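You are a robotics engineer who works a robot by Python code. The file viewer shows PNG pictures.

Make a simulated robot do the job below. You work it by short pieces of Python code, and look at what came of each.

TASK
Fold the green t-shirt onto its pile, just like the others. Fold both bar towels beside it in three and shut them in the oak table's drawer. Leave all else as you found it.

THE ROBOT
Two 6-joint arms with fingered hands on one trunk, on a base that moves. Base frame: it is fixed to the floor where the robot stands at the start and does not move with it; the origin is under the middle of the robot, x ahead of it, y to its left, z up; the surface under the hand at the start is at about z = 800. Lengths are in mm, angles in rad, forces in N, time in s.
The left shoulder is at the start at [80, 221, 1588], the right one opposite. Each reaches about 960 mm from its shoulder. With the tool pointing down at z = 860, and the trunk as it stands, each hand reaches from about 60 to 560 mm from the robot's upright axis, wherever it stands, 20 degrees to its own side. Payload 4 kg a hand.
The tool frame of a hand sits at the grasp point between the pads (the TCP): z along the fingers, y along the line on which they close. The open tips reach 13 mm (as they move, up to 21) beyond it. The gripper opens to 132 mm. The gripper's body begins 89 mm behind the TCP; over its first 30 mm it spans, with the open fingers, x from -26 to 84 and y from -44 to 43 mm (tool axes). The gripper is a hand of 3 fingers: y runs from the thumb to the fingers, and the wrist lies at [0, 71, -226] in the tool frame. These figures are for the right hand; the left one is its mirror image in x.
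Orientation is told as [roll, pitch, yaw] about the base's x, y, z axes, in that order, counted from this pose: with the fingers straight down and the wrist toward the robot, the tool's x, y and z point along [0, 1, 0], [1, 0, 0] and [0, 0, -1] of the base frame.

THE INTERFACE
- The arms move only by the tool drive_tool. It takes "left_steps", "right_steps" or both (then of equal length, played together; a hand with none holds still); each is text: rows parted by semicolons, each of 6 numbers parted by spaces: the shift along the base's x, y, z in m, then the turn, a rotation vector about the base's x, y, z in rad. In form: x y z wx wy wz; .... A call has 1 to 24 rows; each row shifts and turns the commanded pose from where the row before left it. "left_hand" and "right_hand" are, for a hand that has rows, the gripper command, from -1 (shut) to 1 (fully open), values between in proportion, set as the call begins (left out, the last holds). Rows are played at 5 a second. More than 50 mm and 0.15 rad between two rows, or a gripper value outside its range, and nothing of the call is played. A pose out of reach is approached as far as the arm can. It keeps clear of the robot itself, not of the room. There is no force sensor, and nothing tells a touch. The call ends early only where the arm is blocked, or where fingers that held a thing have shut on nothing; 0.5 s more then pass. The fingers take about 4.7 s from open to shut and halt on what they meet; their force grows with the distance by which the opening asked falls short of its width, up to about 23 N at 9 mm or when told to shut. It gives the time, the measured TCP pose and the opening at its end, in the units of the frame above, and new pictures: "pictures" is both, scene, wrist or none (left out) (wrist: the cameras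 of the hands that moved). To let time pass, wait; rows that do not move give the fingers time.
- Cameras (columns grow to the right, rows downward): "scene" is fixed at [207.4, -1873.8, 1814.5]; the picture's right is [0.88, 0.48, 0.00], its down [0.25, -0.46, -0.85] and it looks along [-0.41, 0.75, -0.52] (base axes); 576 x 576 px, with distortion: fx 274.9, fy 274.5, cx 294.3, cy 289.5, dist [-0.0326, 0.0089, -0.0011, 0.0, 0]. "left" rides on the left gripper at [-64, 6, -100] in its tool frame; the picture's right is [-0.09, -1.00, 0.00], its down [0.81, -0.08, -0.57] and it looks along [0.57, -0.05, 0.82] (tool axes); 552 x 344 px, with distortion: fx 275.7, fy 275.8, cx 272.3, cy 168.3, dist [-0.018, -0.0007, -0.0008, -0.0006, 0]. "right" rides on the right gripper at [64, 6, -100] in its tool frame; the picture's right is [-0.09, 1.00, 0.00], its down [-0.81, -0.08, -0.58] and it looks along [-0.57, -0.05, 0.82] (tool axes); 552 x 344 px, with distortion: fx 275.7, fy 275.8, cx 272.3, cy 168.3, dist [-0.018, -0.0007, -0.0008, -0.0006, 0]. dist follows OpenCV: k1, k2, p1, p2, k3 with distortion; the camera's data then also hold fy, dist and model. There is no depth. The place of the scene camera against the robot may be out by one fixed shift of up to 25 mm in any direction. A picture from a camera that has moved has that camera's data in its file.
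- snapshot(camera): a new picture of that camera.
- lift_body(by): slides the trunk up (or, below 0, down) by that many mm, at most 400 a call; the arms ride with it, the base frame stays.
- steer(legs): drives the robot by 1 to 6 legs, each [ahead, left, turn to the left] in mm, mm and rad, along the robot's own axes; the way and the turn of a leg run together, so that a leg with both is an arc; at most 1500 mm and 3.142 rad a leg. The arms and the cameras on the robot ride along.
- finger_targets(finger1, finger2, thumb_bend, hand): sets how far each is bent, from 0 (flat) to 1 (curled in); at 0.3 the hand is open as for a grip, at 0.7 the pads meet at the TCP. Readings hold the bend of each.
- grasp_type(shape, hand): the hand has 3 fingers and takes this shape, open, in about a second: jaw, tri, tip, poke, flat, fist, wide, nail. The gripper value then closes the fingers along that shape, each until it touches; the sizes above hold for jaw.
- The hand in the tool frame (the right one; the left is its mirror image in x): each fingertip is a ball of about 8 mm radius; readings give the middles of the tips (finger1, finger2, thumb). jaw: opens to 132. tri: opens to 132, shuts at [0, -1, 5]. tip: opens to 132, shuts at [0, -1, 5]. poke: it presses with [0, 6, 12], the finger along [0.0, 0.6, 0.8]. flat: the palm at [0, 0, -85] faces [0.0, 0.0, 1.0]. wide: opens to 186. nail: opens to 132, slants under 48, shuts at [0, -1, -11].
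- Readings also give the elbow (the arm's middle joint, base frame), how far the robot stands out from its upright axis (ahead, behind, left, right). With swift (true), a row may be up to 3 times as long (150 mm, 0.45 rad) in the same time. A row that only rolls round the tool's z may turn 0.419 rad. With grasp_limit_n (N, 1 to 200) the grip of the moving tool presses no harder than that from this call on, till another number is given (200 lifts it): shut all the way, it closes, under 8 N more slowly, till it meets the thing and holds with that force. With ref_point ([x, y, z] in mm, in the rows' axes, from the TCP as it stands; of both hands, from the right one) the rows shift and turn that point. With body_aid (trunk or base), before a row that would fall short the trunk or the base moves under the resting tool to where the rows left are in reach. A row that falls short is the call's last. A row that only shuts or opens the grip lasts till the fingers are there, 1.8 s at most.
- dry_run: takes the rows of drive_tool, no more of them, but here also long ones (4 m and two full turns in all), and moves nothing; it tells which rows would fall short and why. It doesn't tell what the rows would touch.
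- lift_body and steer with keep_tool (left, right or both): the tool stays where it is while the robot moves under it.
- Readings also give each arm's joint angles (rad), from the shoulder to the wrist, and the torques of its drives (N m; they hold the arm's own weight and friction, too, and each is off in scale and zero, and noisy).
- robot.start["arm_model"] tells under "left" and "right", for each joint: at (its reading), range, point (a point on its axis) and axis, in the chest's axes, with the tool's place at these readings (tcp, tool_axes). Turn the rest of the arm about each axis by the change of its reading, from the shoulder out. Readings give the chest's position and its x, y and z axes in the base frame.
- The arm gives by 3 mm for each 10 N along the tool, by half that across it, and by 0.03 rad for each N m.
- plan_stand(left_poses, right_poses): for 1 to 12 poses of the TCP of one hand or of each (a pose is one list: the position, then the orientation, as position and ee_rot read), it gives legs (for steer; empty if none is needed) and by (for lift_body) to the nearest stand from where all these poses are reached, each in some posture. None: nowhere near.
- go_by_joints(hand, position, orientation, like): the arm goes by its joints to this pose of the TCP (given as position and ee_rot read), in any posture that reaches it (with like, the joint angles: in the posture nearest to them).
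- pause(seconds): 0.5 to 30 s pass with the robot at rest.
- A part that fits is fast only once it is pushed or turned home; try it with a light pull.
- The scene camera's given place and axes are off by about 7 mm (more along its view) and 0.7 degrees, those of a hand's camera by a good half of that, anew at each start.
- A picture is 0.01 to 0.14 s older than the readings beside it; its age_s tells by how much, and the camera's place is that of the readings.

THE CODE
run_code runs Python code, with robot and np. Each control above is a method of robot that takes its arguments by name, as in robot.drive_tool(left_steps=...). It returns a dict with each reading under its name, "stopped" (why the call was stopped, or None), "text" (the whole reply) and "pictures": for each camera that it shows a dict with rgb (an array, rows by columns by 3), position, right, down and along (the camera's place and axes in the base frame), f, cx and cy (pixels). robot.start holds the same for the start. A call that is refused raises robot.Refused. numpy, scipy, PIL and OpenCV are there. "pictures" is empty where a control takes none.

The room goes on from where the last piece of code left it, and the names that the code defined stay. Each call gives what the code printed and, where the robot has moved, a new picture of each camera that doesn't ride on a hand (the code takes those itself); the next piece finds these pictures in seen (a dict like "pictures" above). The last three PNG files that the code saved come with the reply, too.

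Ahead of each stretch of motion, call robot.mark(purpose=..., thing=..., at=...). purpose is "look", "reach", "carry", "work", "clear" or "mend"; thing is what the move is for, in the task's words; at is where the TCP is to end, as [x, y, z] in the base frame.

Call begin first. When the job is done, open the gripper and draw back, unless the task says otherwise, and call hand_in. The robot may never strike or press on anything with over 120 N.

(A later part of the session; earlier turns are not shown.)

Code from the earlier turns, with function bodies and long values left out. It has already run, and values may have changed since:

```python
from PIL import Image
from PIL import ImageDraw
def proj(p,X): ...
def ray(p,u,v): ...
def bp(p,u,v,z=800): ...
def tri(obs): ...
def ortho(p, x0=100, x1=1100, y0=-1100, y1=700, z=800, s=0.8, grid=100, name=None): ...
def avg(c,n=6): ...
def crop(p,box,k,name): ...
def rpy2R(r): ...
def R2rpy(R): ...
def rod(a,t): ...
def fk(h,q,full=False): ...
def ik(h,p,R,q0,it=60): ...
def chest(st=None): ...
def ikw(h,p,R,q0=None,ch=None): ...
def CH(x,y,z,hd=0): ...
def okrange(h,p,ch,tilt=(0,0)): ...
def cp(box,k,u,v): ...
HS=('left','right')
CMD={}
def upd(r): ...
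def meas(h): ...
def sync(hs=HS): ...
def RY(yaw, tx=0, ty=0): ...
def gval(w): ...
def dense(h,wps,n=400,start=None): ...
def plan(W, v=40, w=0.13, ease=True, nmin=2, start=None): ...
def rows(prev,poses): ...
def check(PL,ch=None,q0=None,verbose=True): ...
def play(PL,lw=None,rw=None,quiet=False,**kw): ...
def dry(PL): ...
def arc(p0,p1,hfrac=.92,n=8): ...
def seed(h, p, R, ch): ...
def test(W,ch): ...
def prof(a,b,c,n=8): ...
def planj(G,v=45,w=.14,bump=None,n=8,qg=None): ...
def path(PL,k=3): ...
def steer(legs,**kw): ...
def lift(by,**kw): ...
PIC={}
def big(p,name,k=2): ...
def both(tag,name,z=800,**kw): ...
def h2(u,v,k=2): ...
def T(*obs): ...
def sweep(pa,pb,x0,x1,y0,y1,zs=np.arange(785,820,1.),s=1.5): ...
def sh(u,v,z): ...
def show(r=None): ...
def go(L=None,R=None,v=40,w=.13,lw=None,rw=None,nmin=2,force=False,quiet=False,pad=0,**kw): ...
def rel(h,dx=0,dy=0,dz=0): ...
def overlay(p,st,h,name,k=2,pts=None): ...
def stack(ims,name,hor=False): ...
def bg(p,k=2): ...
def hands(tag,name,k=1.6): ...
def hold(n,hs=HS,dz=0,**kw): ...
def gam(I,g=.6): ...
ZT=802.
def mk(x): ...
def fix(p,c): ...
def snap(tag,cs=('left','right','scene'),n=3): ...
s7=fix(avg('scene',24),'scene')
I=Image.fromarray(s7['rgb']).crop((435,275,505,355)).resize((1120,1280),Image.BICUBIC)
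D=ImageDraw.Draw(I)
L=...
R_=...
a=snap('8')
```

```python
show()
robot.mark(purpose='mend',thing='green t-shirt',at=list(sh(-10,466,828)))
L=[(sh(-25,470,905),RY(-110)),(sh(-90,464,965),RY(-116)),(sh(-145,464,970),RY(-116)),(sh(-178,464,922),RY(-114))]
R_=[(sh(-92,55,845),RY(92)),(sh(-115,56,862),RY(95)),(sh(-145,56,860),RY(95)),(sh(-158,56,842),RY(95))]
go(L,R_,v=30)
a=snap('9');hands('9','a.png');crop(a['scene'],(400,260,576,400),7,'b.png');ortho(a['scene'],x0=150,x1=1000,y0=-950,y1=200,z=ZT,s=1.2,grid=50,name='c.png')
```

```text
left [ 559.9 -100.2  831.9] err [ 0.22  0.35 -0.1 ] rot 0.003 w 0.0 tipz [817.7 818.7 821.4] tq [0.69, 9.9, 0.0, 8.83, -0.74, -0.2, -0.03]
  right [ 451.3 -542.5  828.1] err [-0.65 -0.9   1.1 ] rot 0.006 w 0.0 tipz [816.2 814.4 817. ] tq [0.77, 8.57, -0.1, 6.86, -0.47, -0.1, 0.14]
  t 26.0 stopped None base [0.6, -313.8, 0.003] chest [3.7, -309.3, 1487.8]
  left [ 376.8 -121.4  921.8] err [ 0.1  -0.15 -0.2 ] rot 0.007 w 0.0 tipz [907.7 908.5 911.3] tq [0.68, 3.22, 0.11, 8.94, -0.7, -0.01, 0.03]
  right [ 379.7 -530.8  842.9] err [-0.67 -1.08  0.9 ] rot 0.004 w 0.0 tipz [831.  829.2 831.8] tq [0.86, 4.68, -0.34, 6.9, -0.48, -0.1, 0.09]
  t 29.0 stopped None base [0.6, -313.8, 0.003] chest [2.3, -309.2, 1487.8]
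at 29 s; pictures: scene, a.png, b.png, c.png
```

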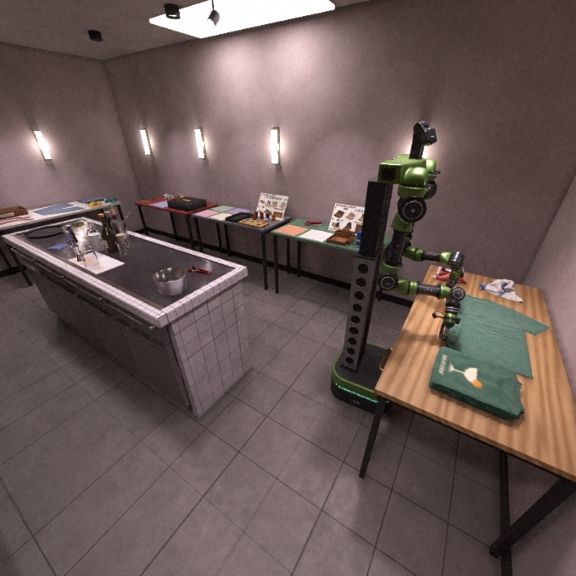

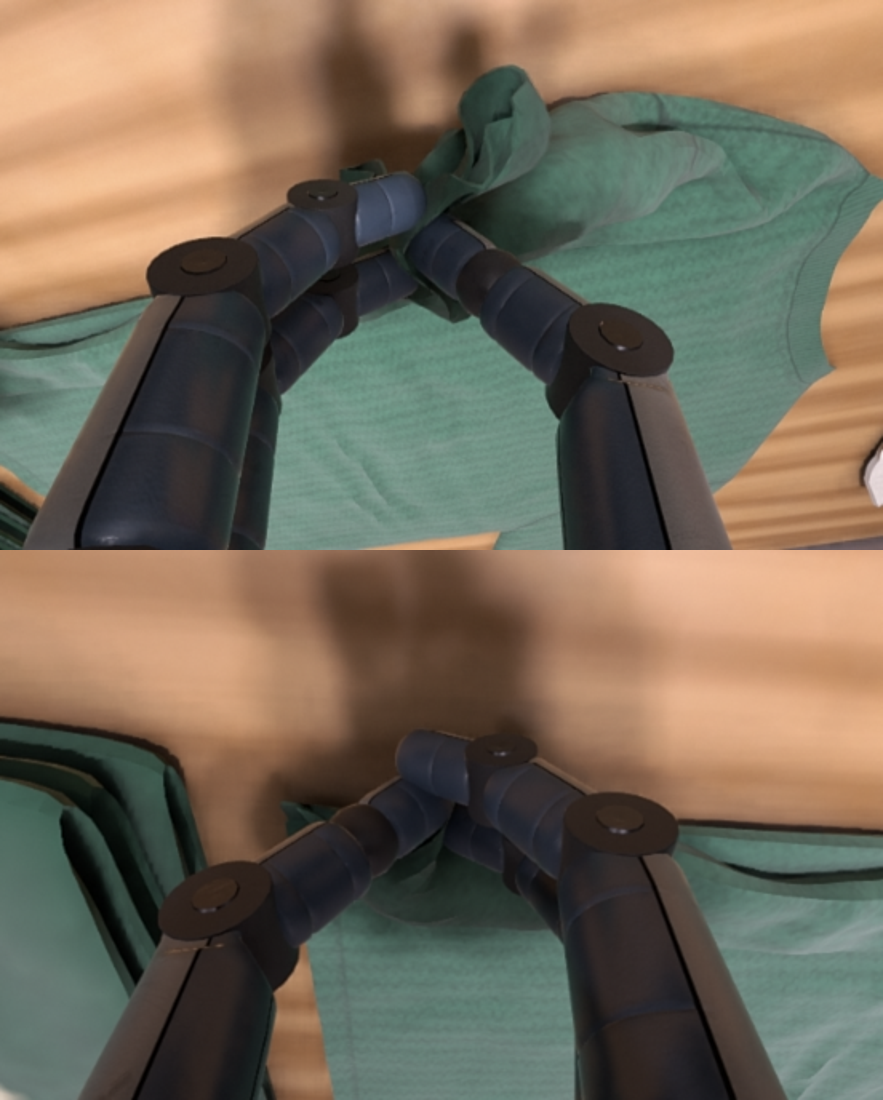

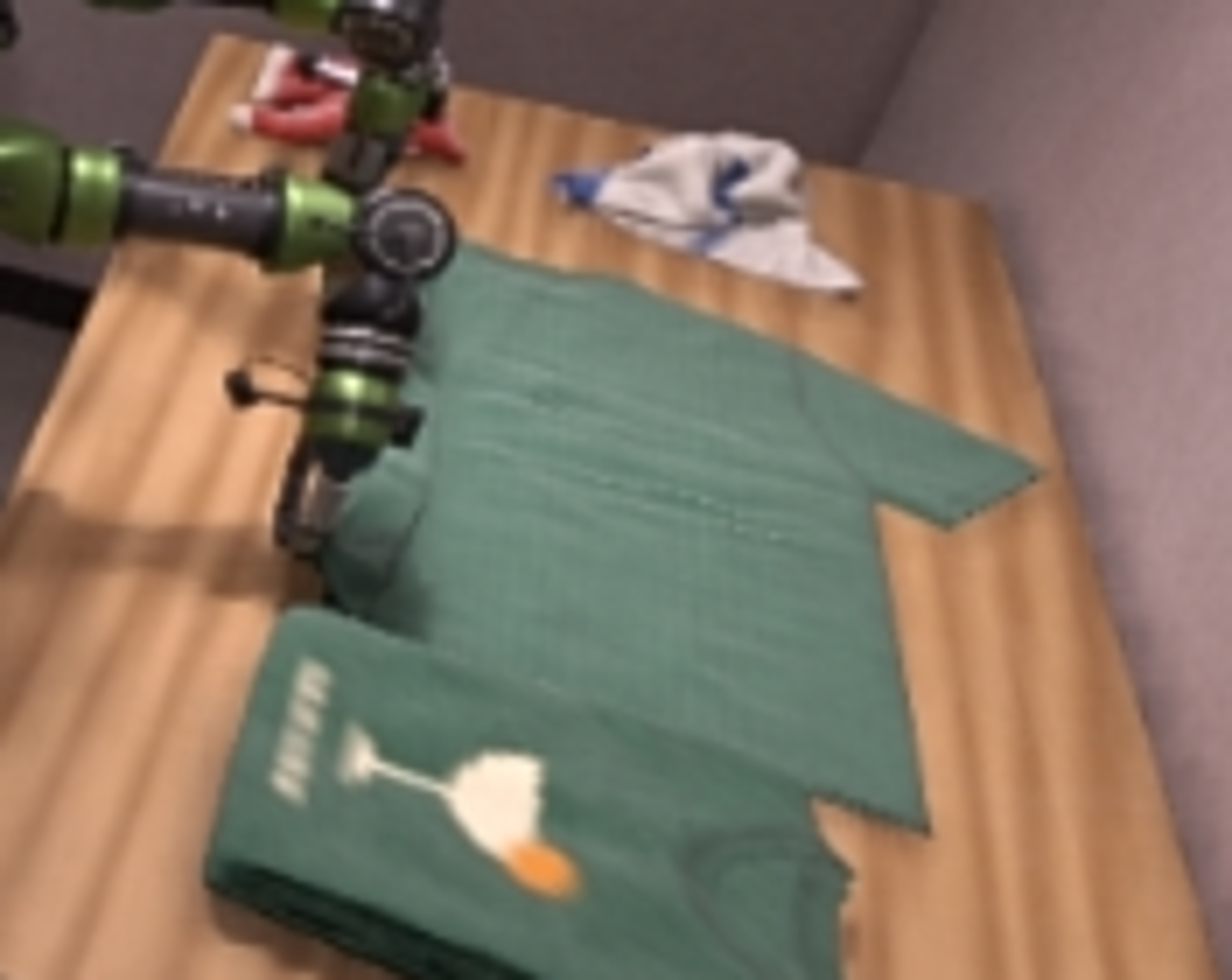

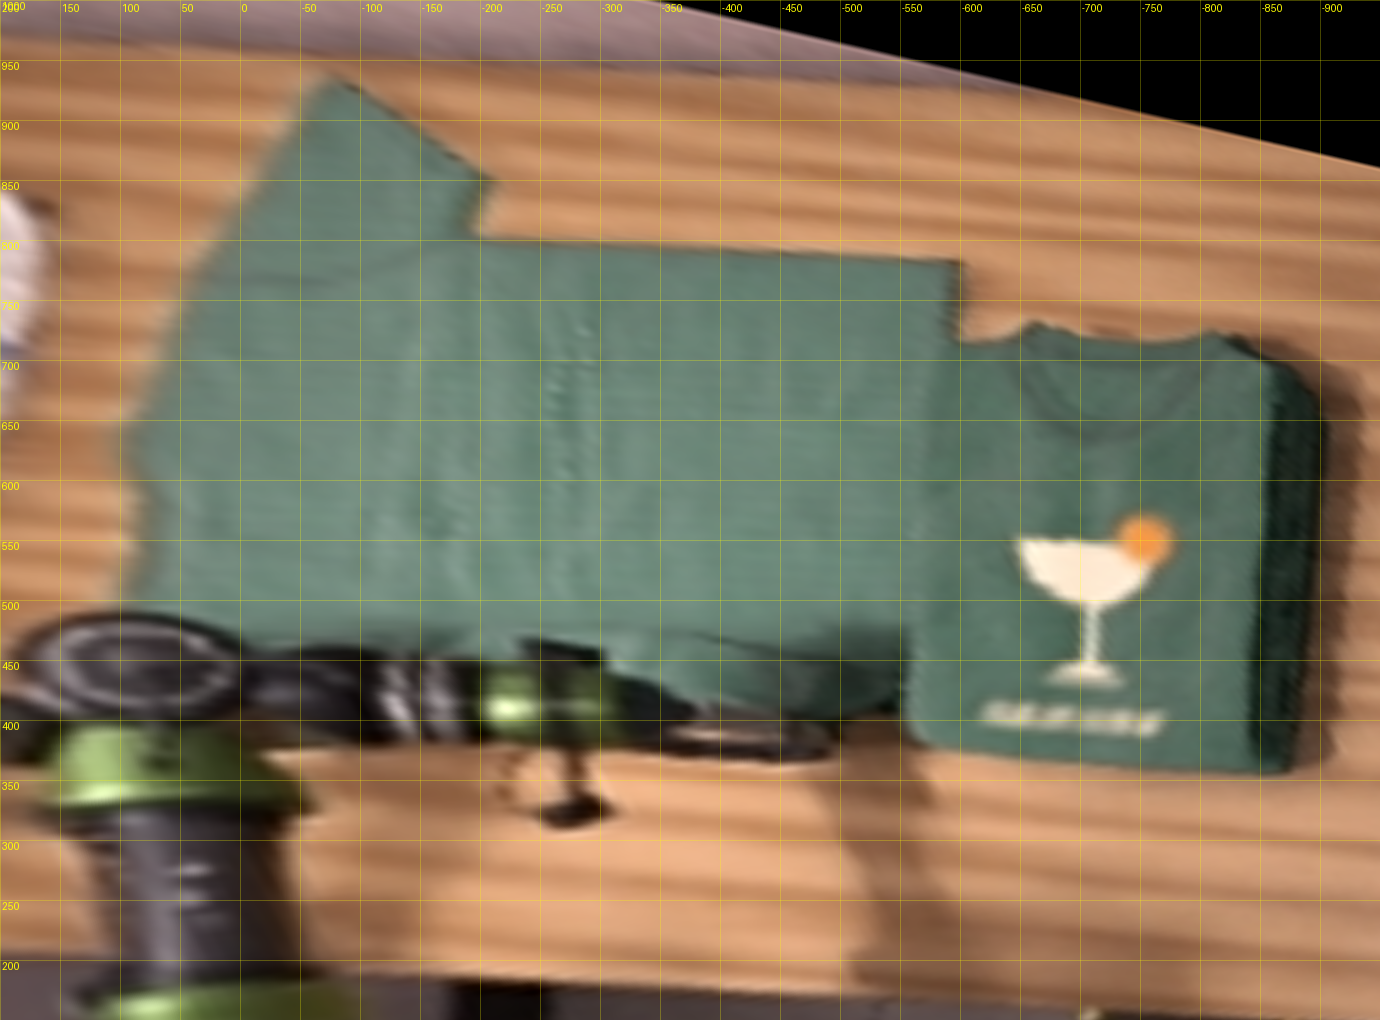

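```python
def olines(p,segs,x0,x1,y0,y1,z,s,grid=50):
    I=ortho(p,x0,x1,y0,y1,z,s,grid);D=ImageDraw.Draw(I)
    for sg in segs: D.line([((y1-X[1])*s,(x1-X[0])*s) for X in sg],fill=(255,0,0))
    return I
FL=lambda:[[sh(u,0,0),sh(u,705,0)] for u in(-135,0,135)]
stack([olines(PIC['9'][h],FL(),300,700,-700,150,804,1.6) for h in HS],'a.png')
```

```text
at 29 s; pictures: a.png
```

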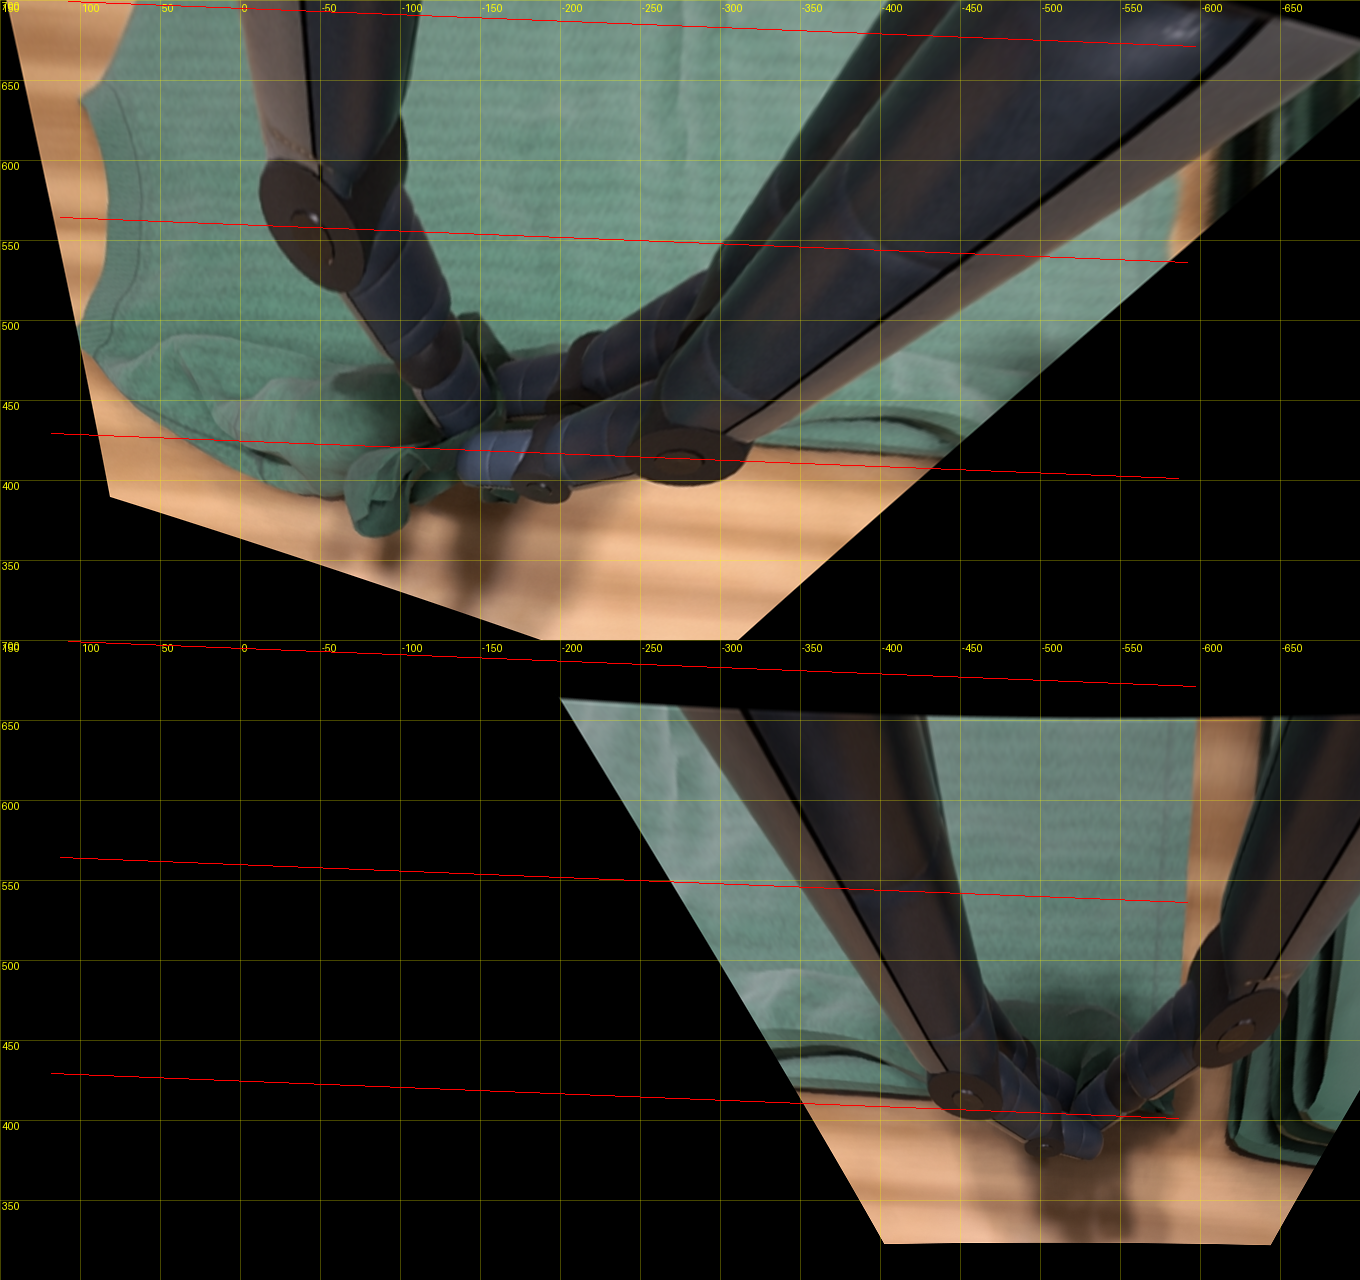

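```python
robot.mark(purpose='work',thing='green t-shirt',at=list(sh(8,468,828)))
L=[(sh(-130,465,934),RY(-115)),(sh(-65,466,915),RY(-112)),(sh(-12,468,865),RY(-104)),(sh(8,468,828),RY(-96))]
R_=[(sh(-135,53,853),RY(95)),(sh(-108,50,853),RY(94)),(sh(-86,48,841),RY(92)),(sh(-76,47,826),RY(88))]
go(L,R_,v=28)
a=snap('10');hands('10','a.png');ortho(a['scene'],x0=150,x1=1000,y0=-950,y1=200,z=ZT,s=1.2,grid=50,name='c.png')
stack([olines(a[h],FL(),350,750,-700,150,806,1.6) for h in HS],'b.png')
```

```text
left [ 562.5 -124.   827.8] err [-0.21  0.69 -0.2 ] rot 0.006 w 0.0 tipz [813.6 814.5 817.3] tq [1.1, 10.38, -0.22, 8.3, -0.58, -0.21, 0.02]
  right [ 461.1 -542.4  826.9] err [-0.84 -0.4   0.9 ] rot 0.006 w 0.0 tipz [815.  813.2 815.8] tq [1.07, 9.81, -0.24, 6.33, -0.53, -0.11, 0.07]
  t 32.0 stopped None base [0.6, -313.8, 0.003] chest [3.7, -309.4, 1487.8]
at 32 s; pictures: scene, a.png, c.png, b.png
```

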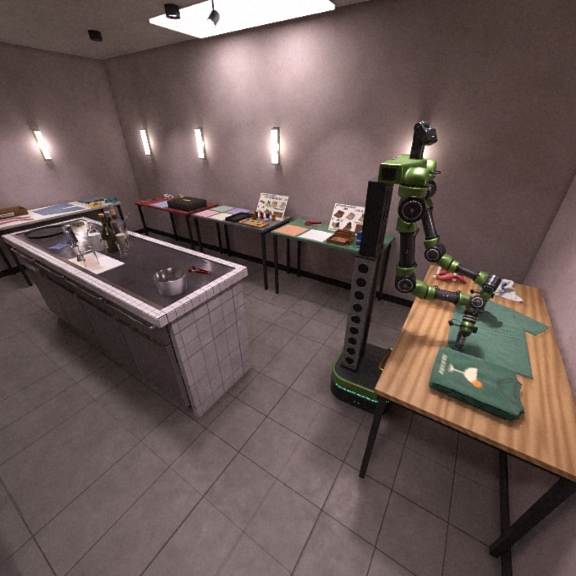

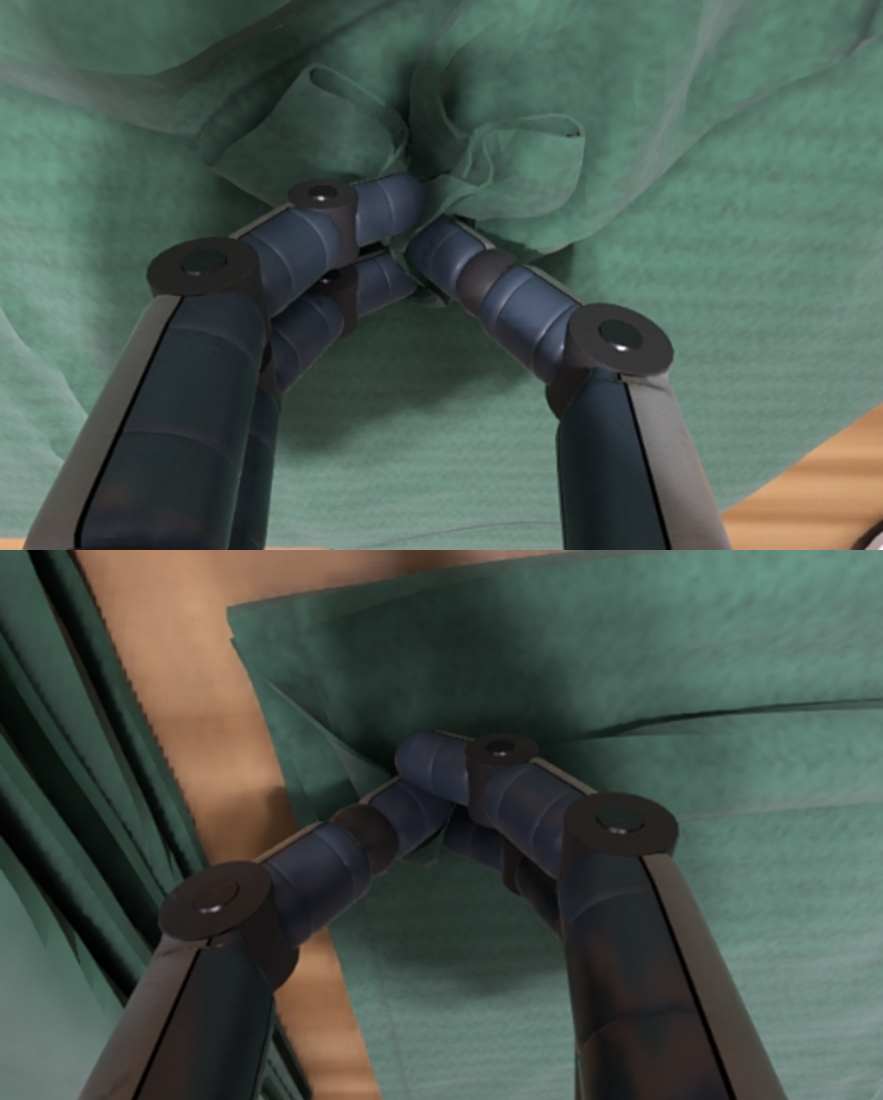

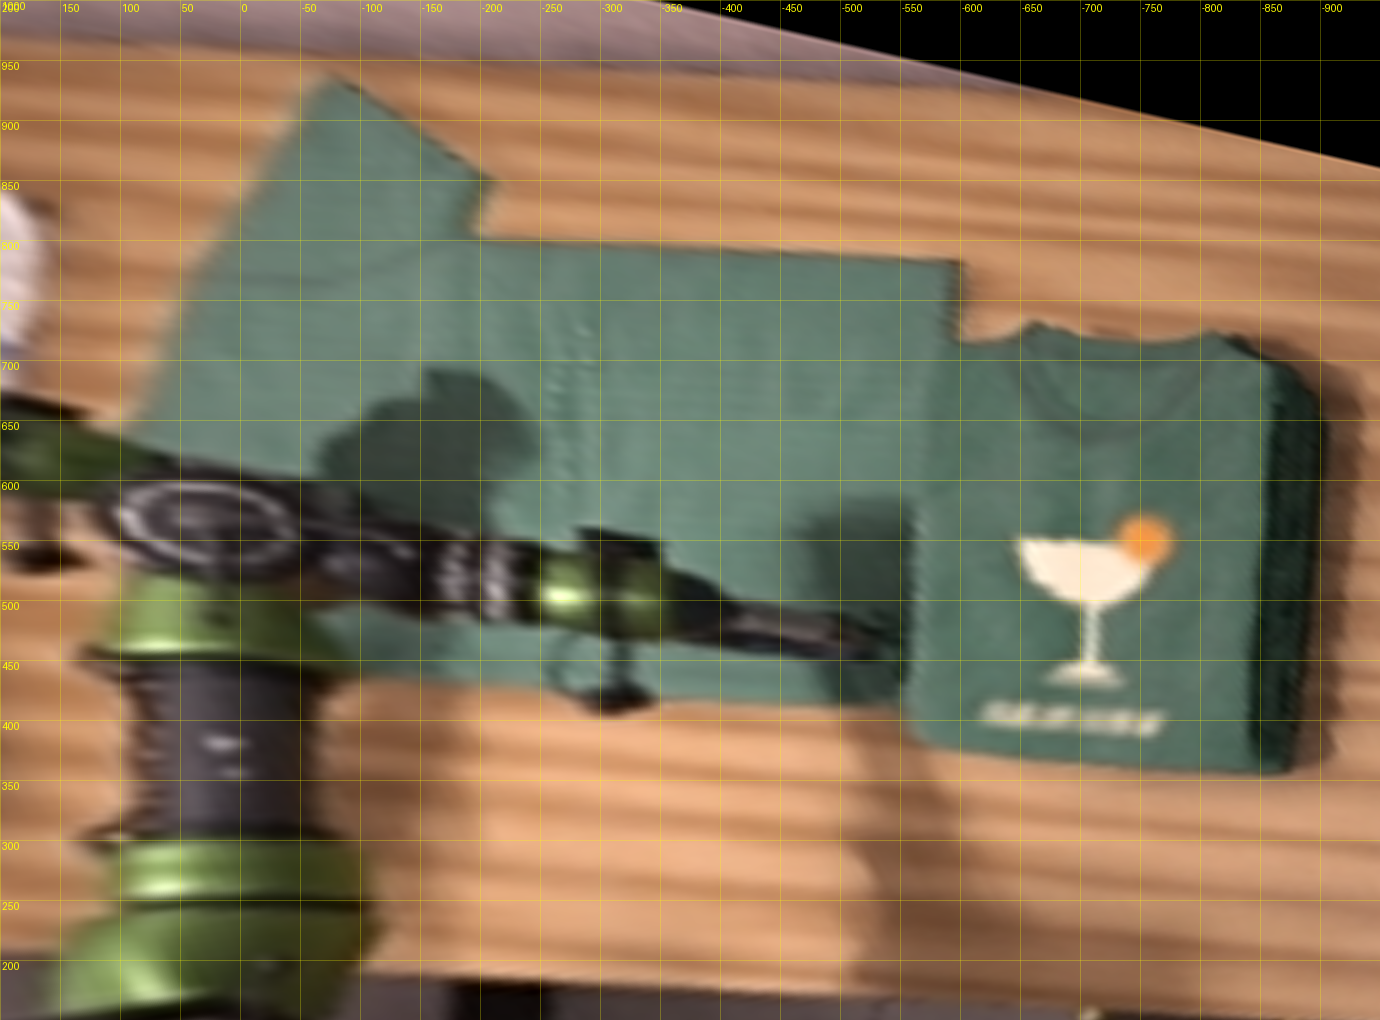

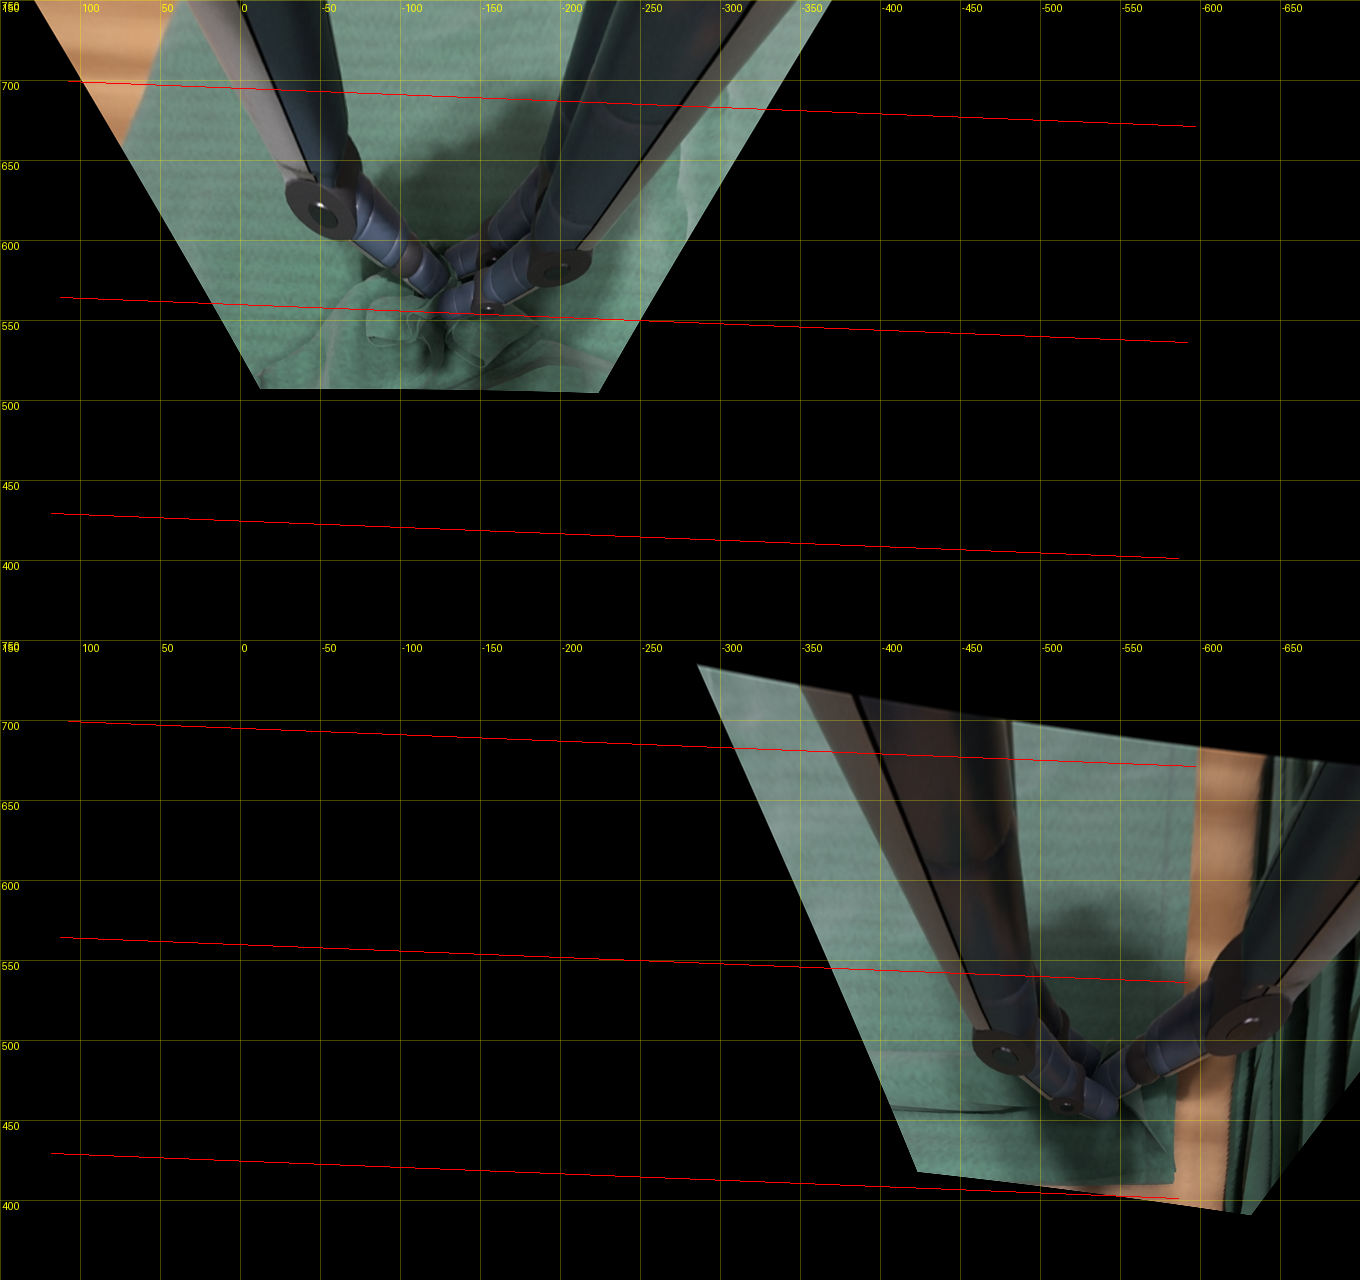

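```python
robot.mark(purpose='clear',thing='green t-shirt',at=list(sh(50,490,900)))
PL={'left':[],'right':[]}
for f in [0,0,.1,.25,.4,.55,.7,.85,1]:
    PL['left'].append((sh(8+42*f,468+22*f,821),CMD['left'][1]));PL['right'].append((sh(-76+42*f,47-20*f,820),CMD['right'][1]))
for dz in (10,35,65,90,100):
    PL['left'].append((sh(50+dz*.1,490,821+dz),CMD['left'][1]));PL['right'].append((sh(-34+dz*.1,27,820+dz),CMD['right'][1]))
print(check(PL)[0]);play(PL,lw=44,rw=44)
a=snap('11');hands('11','a.png');crop(a['scene'],(400,260,576,400),7,'c.png')
stack([olines(a[h],FL(),400,850,-700,150,806,1.6) for h in HS],'b.png')
```

```text
left rows 14 worst 0.0mm 0.000rad @10 maxstep 0.11 margin 0.35 (5, 13) q [-0.17  0.44  0.    1.19 -0.7  -1.65 -1.56]
  right rows 14 worst 0.0mm 0.000rad @2 maxstep 0.09 margin 0.23 (5, 13) q [-0.07  0.15  0.    1.6  -0.71 -1.78 -1.6 ]
True
  left [ 616.  -105.   920.4] err [ 0.45 -0.21 -0.6 ] rot 0.006 w 43.7 tipz [908.1 907.  907.5] tq [0.76, 12.2, -0.4, 9.59, -0.72, -0.33, -0.02]
  right [ 512.6 -563.9  920.5] err [-0.5   0.16  0.5 ] rot 0.006 w 42.8 tipz [905.8 908.1 908.2] tq [0.59, 11.64, -0.29, 6.59, -0.49, 0.04, 0.13]
  t 35.8 stopped None base [0.6, -313.8, 0.003] chest [4.6, -309.4, 1487.8]
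at 36 s; pictures: scene, a.png, c.png, b.png
```

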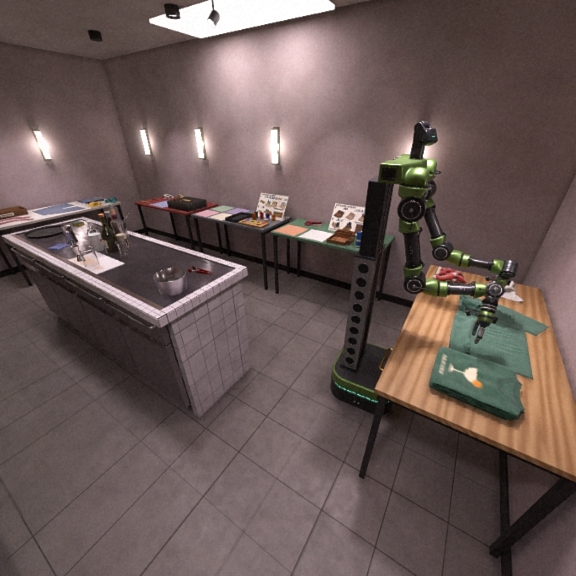

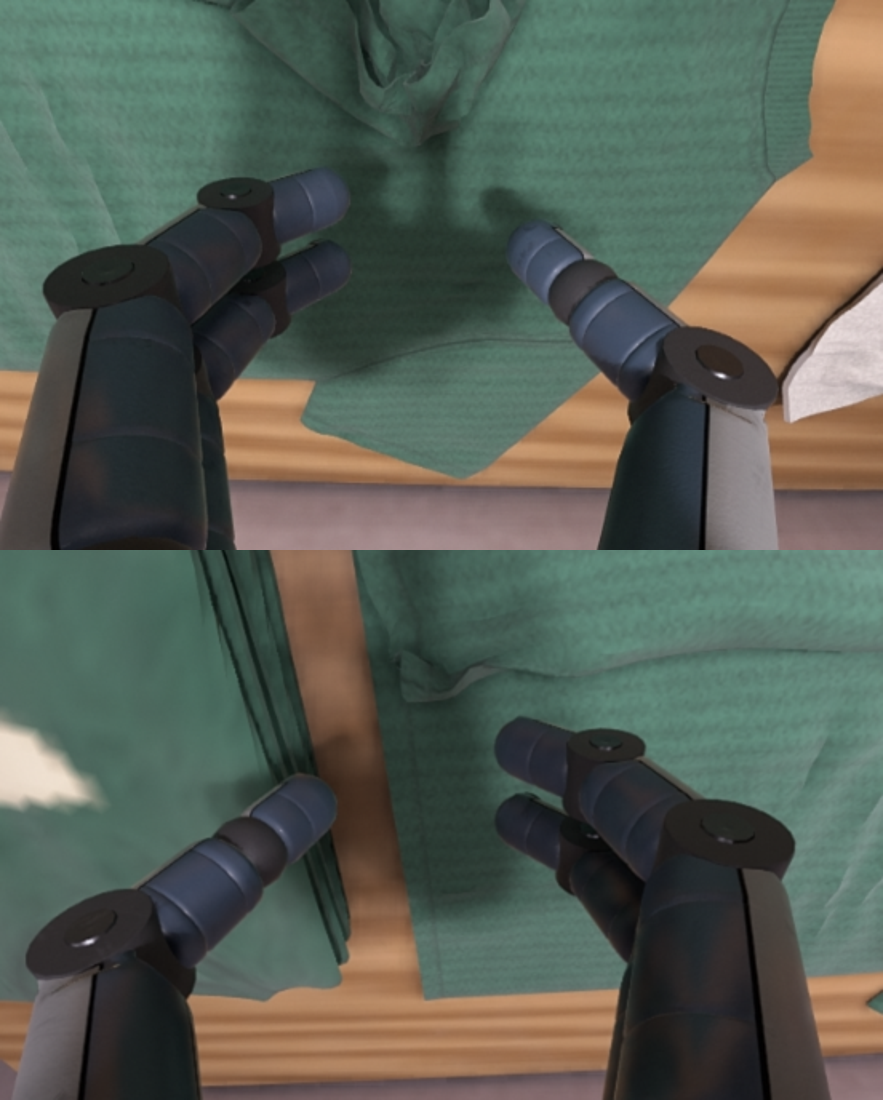

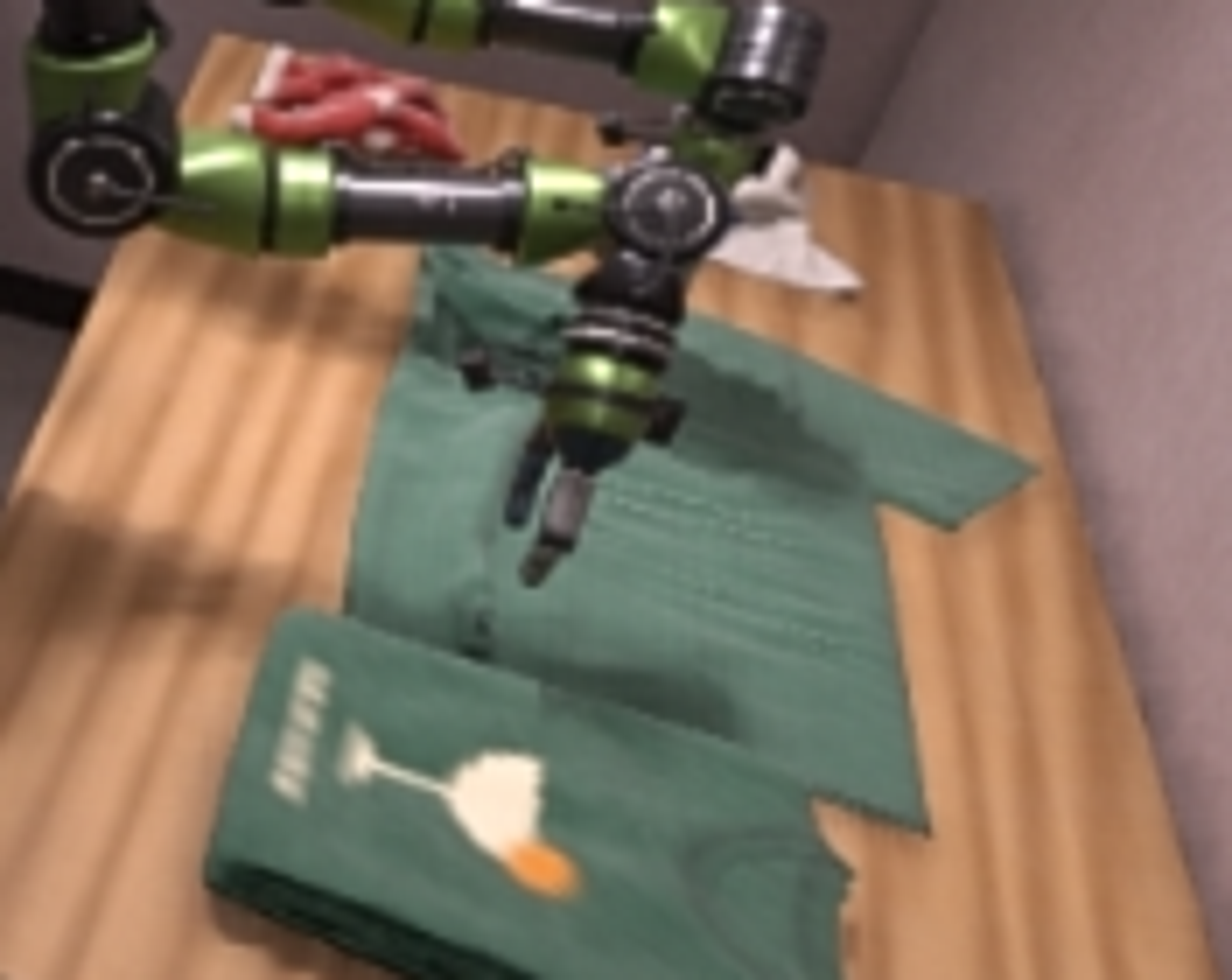

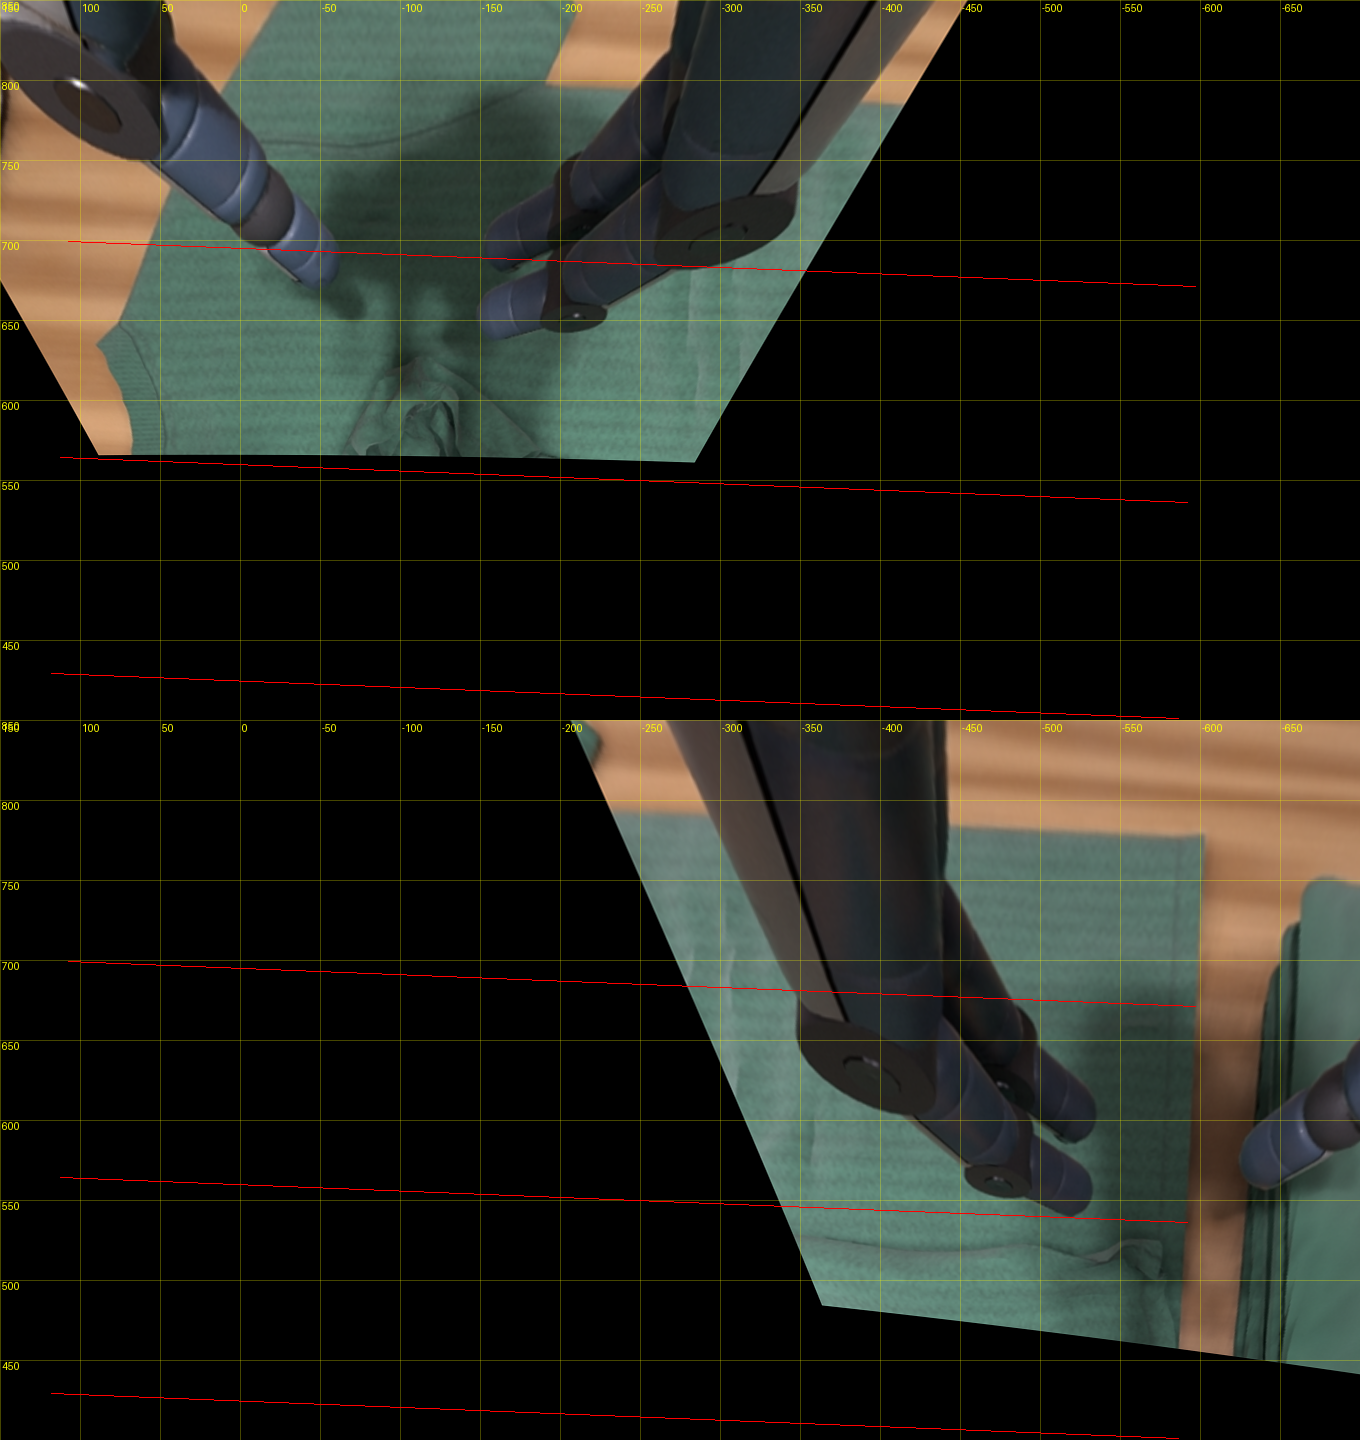

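```python
robot.mark(purpose='mend',thing='green t-shirt',at=[520,-110,915])
go(((500,-95,920),RY(-100)),None,v=35)
a=snap('12');big(a['left'],'a.png',2.4);crop(a['scene'],(400,260,576,400),7,'c.png')
olines(a['left'],FL(),400,750,-330,150,807,2.6).save('b.png')
```

```text
left [499.2 -95.  920.2] err [-0.8  0.   0.2] rot 0.003 w 43.7 tipz [907.9 906.9 907.2] tq [0.68, 8.09, -0.2, 8.96, -0.67, -0.05, -0.02]
  right [ 512.3 -563.9  920.5] err [-0.8   0.16  0.5 ] rot 0.006 w 42.8 tipz [905.8 908.1 908.2] tq [0.46, 12.48, -0.1, 6.7, -0.55, 0.08, 0.18]
  t 37.3 stopped None base [0.6, -313.8, 0.003] chest [3.3, -309.2, 1487.8]
at 37 s; pictures: scene, a.png, c.png, b.png
```

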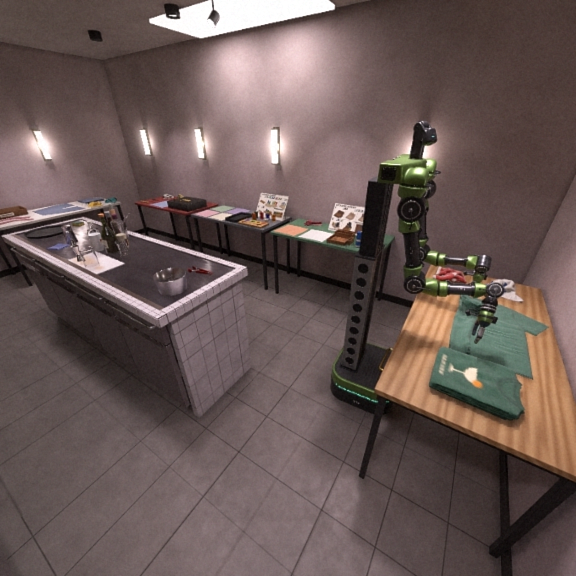

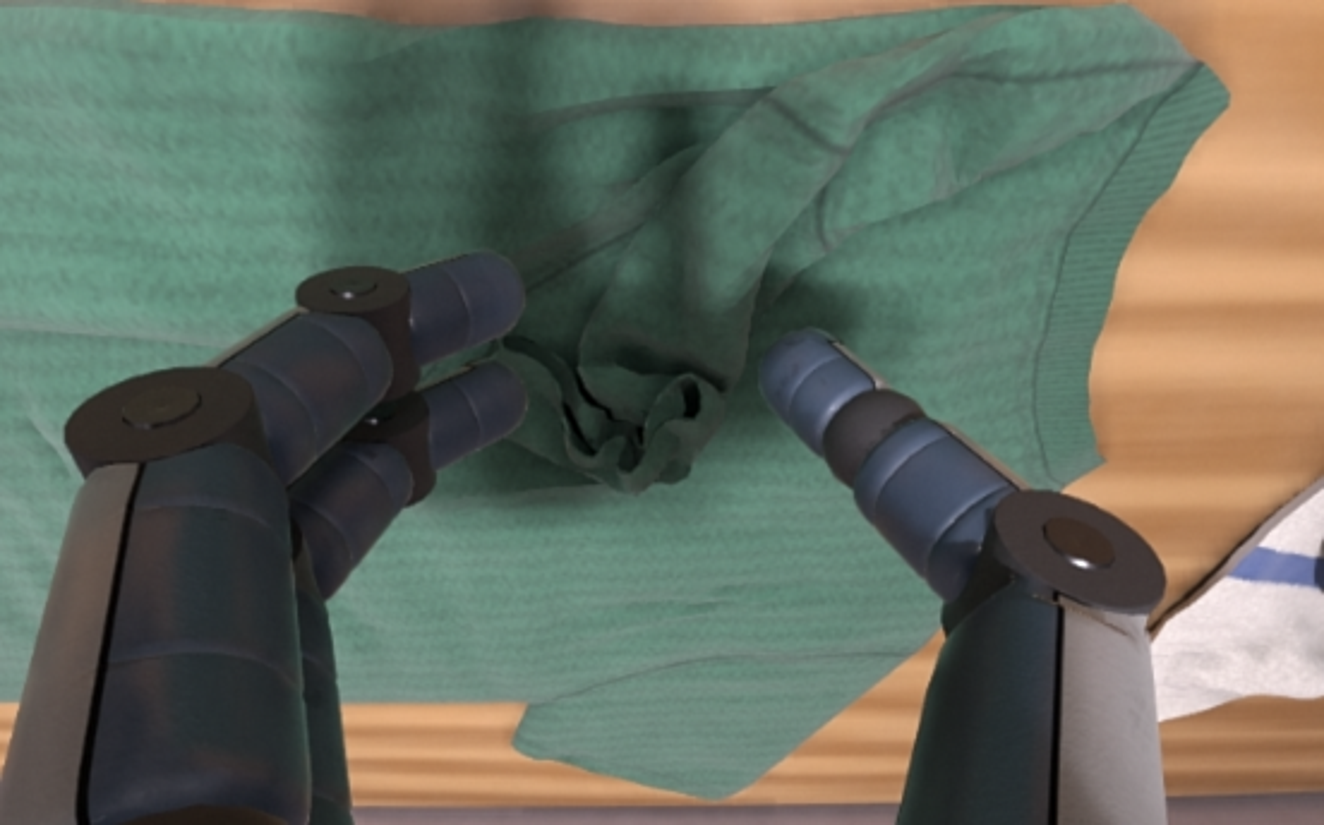

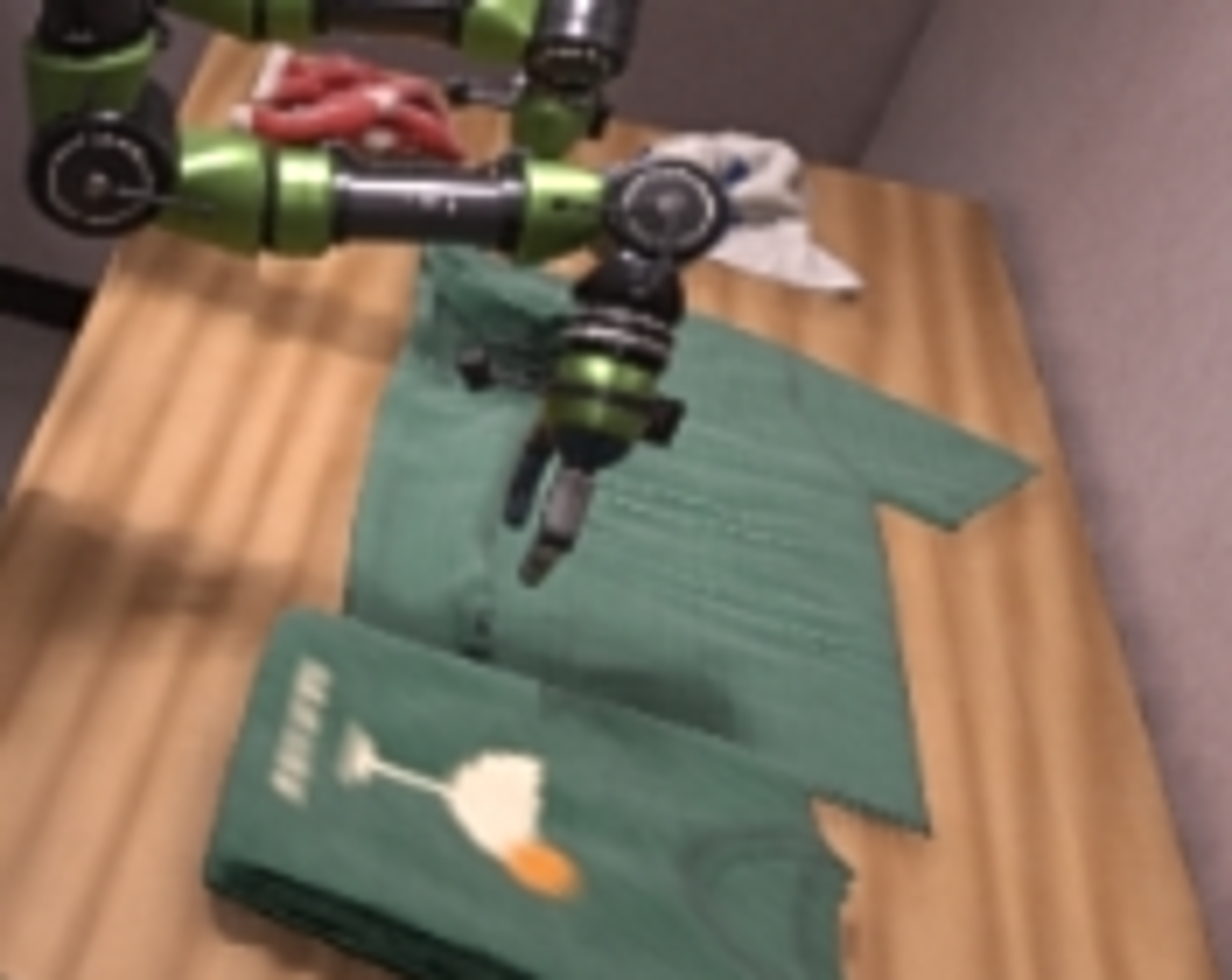

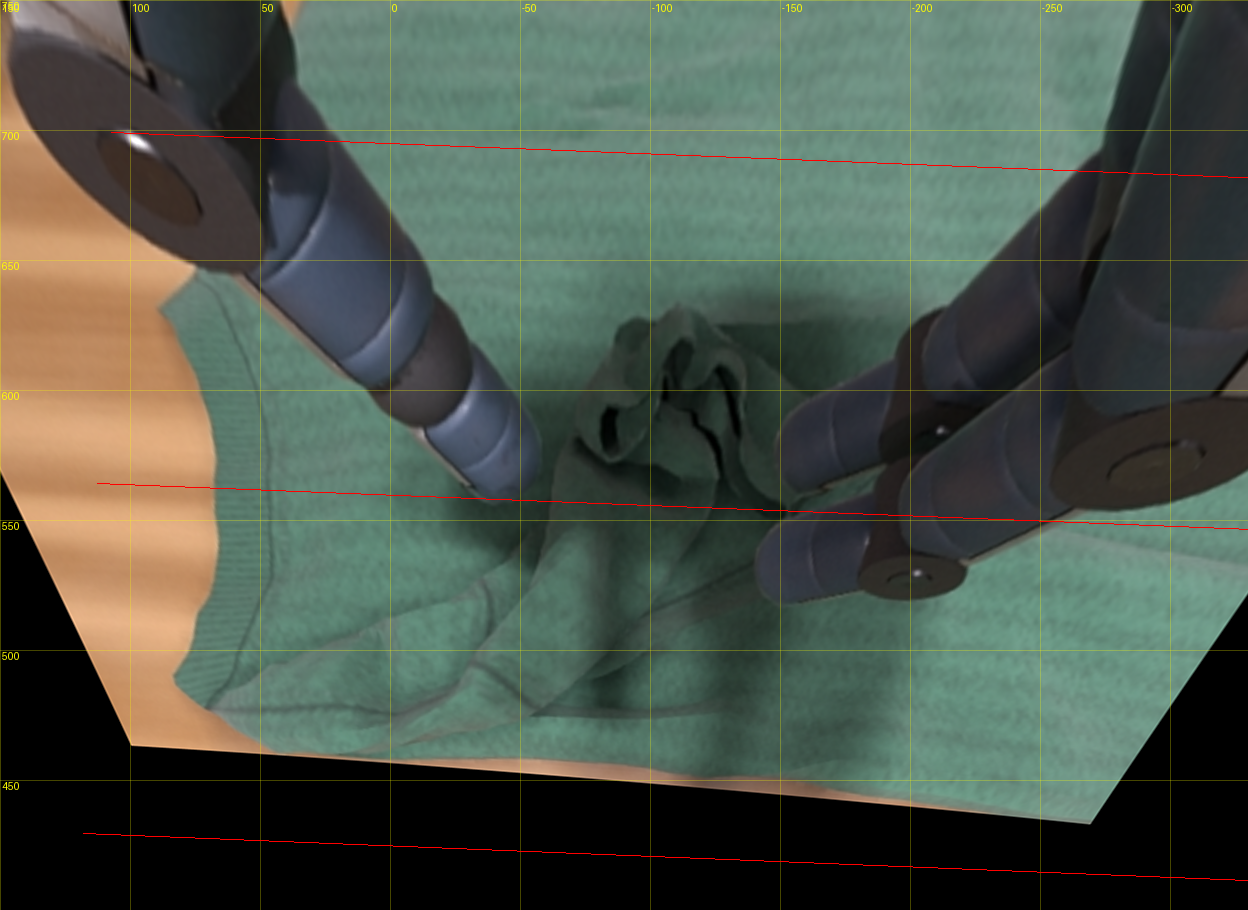

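```python
def zoom(p,box,k,g=.7,tick=10):
    I=gam(Image.fromarray(p['rgb']).crop(box).resize((int((box[2]-box[0])*k),int((box[3]-box[1])*k)),Image.BICUBIC),g);D=ImageDraw.Draw(I)
    for u in range(int(np.ceil(box[0]/tick))*tick,box[2],tick):
        x=(u+.5-box[0])*k;D.line([(x,0),(x,6)],fill=(255,255,0));D.text((x-8,7),str(u),fill=(255,255,0))
    for v in range(int(np.ceil(box[1]/tick))*tick,box[3],tick):
        y=(v+.5-box[1])*k;D.line([(0,y),(6,y)],fill=(255,255,0));D.text((8,y-5),str(v),fill=(255,255,0))
    return I
p12=fix(avg('left',12),'left');PIC['12']['left']=p12
stack([zoom(PIC['11']['left'],(160,0,350,100),6.5),zoom(p12,(190,115,340,215),8)],'a.png')
```

```text
at 37 s; pictures: a.png
```

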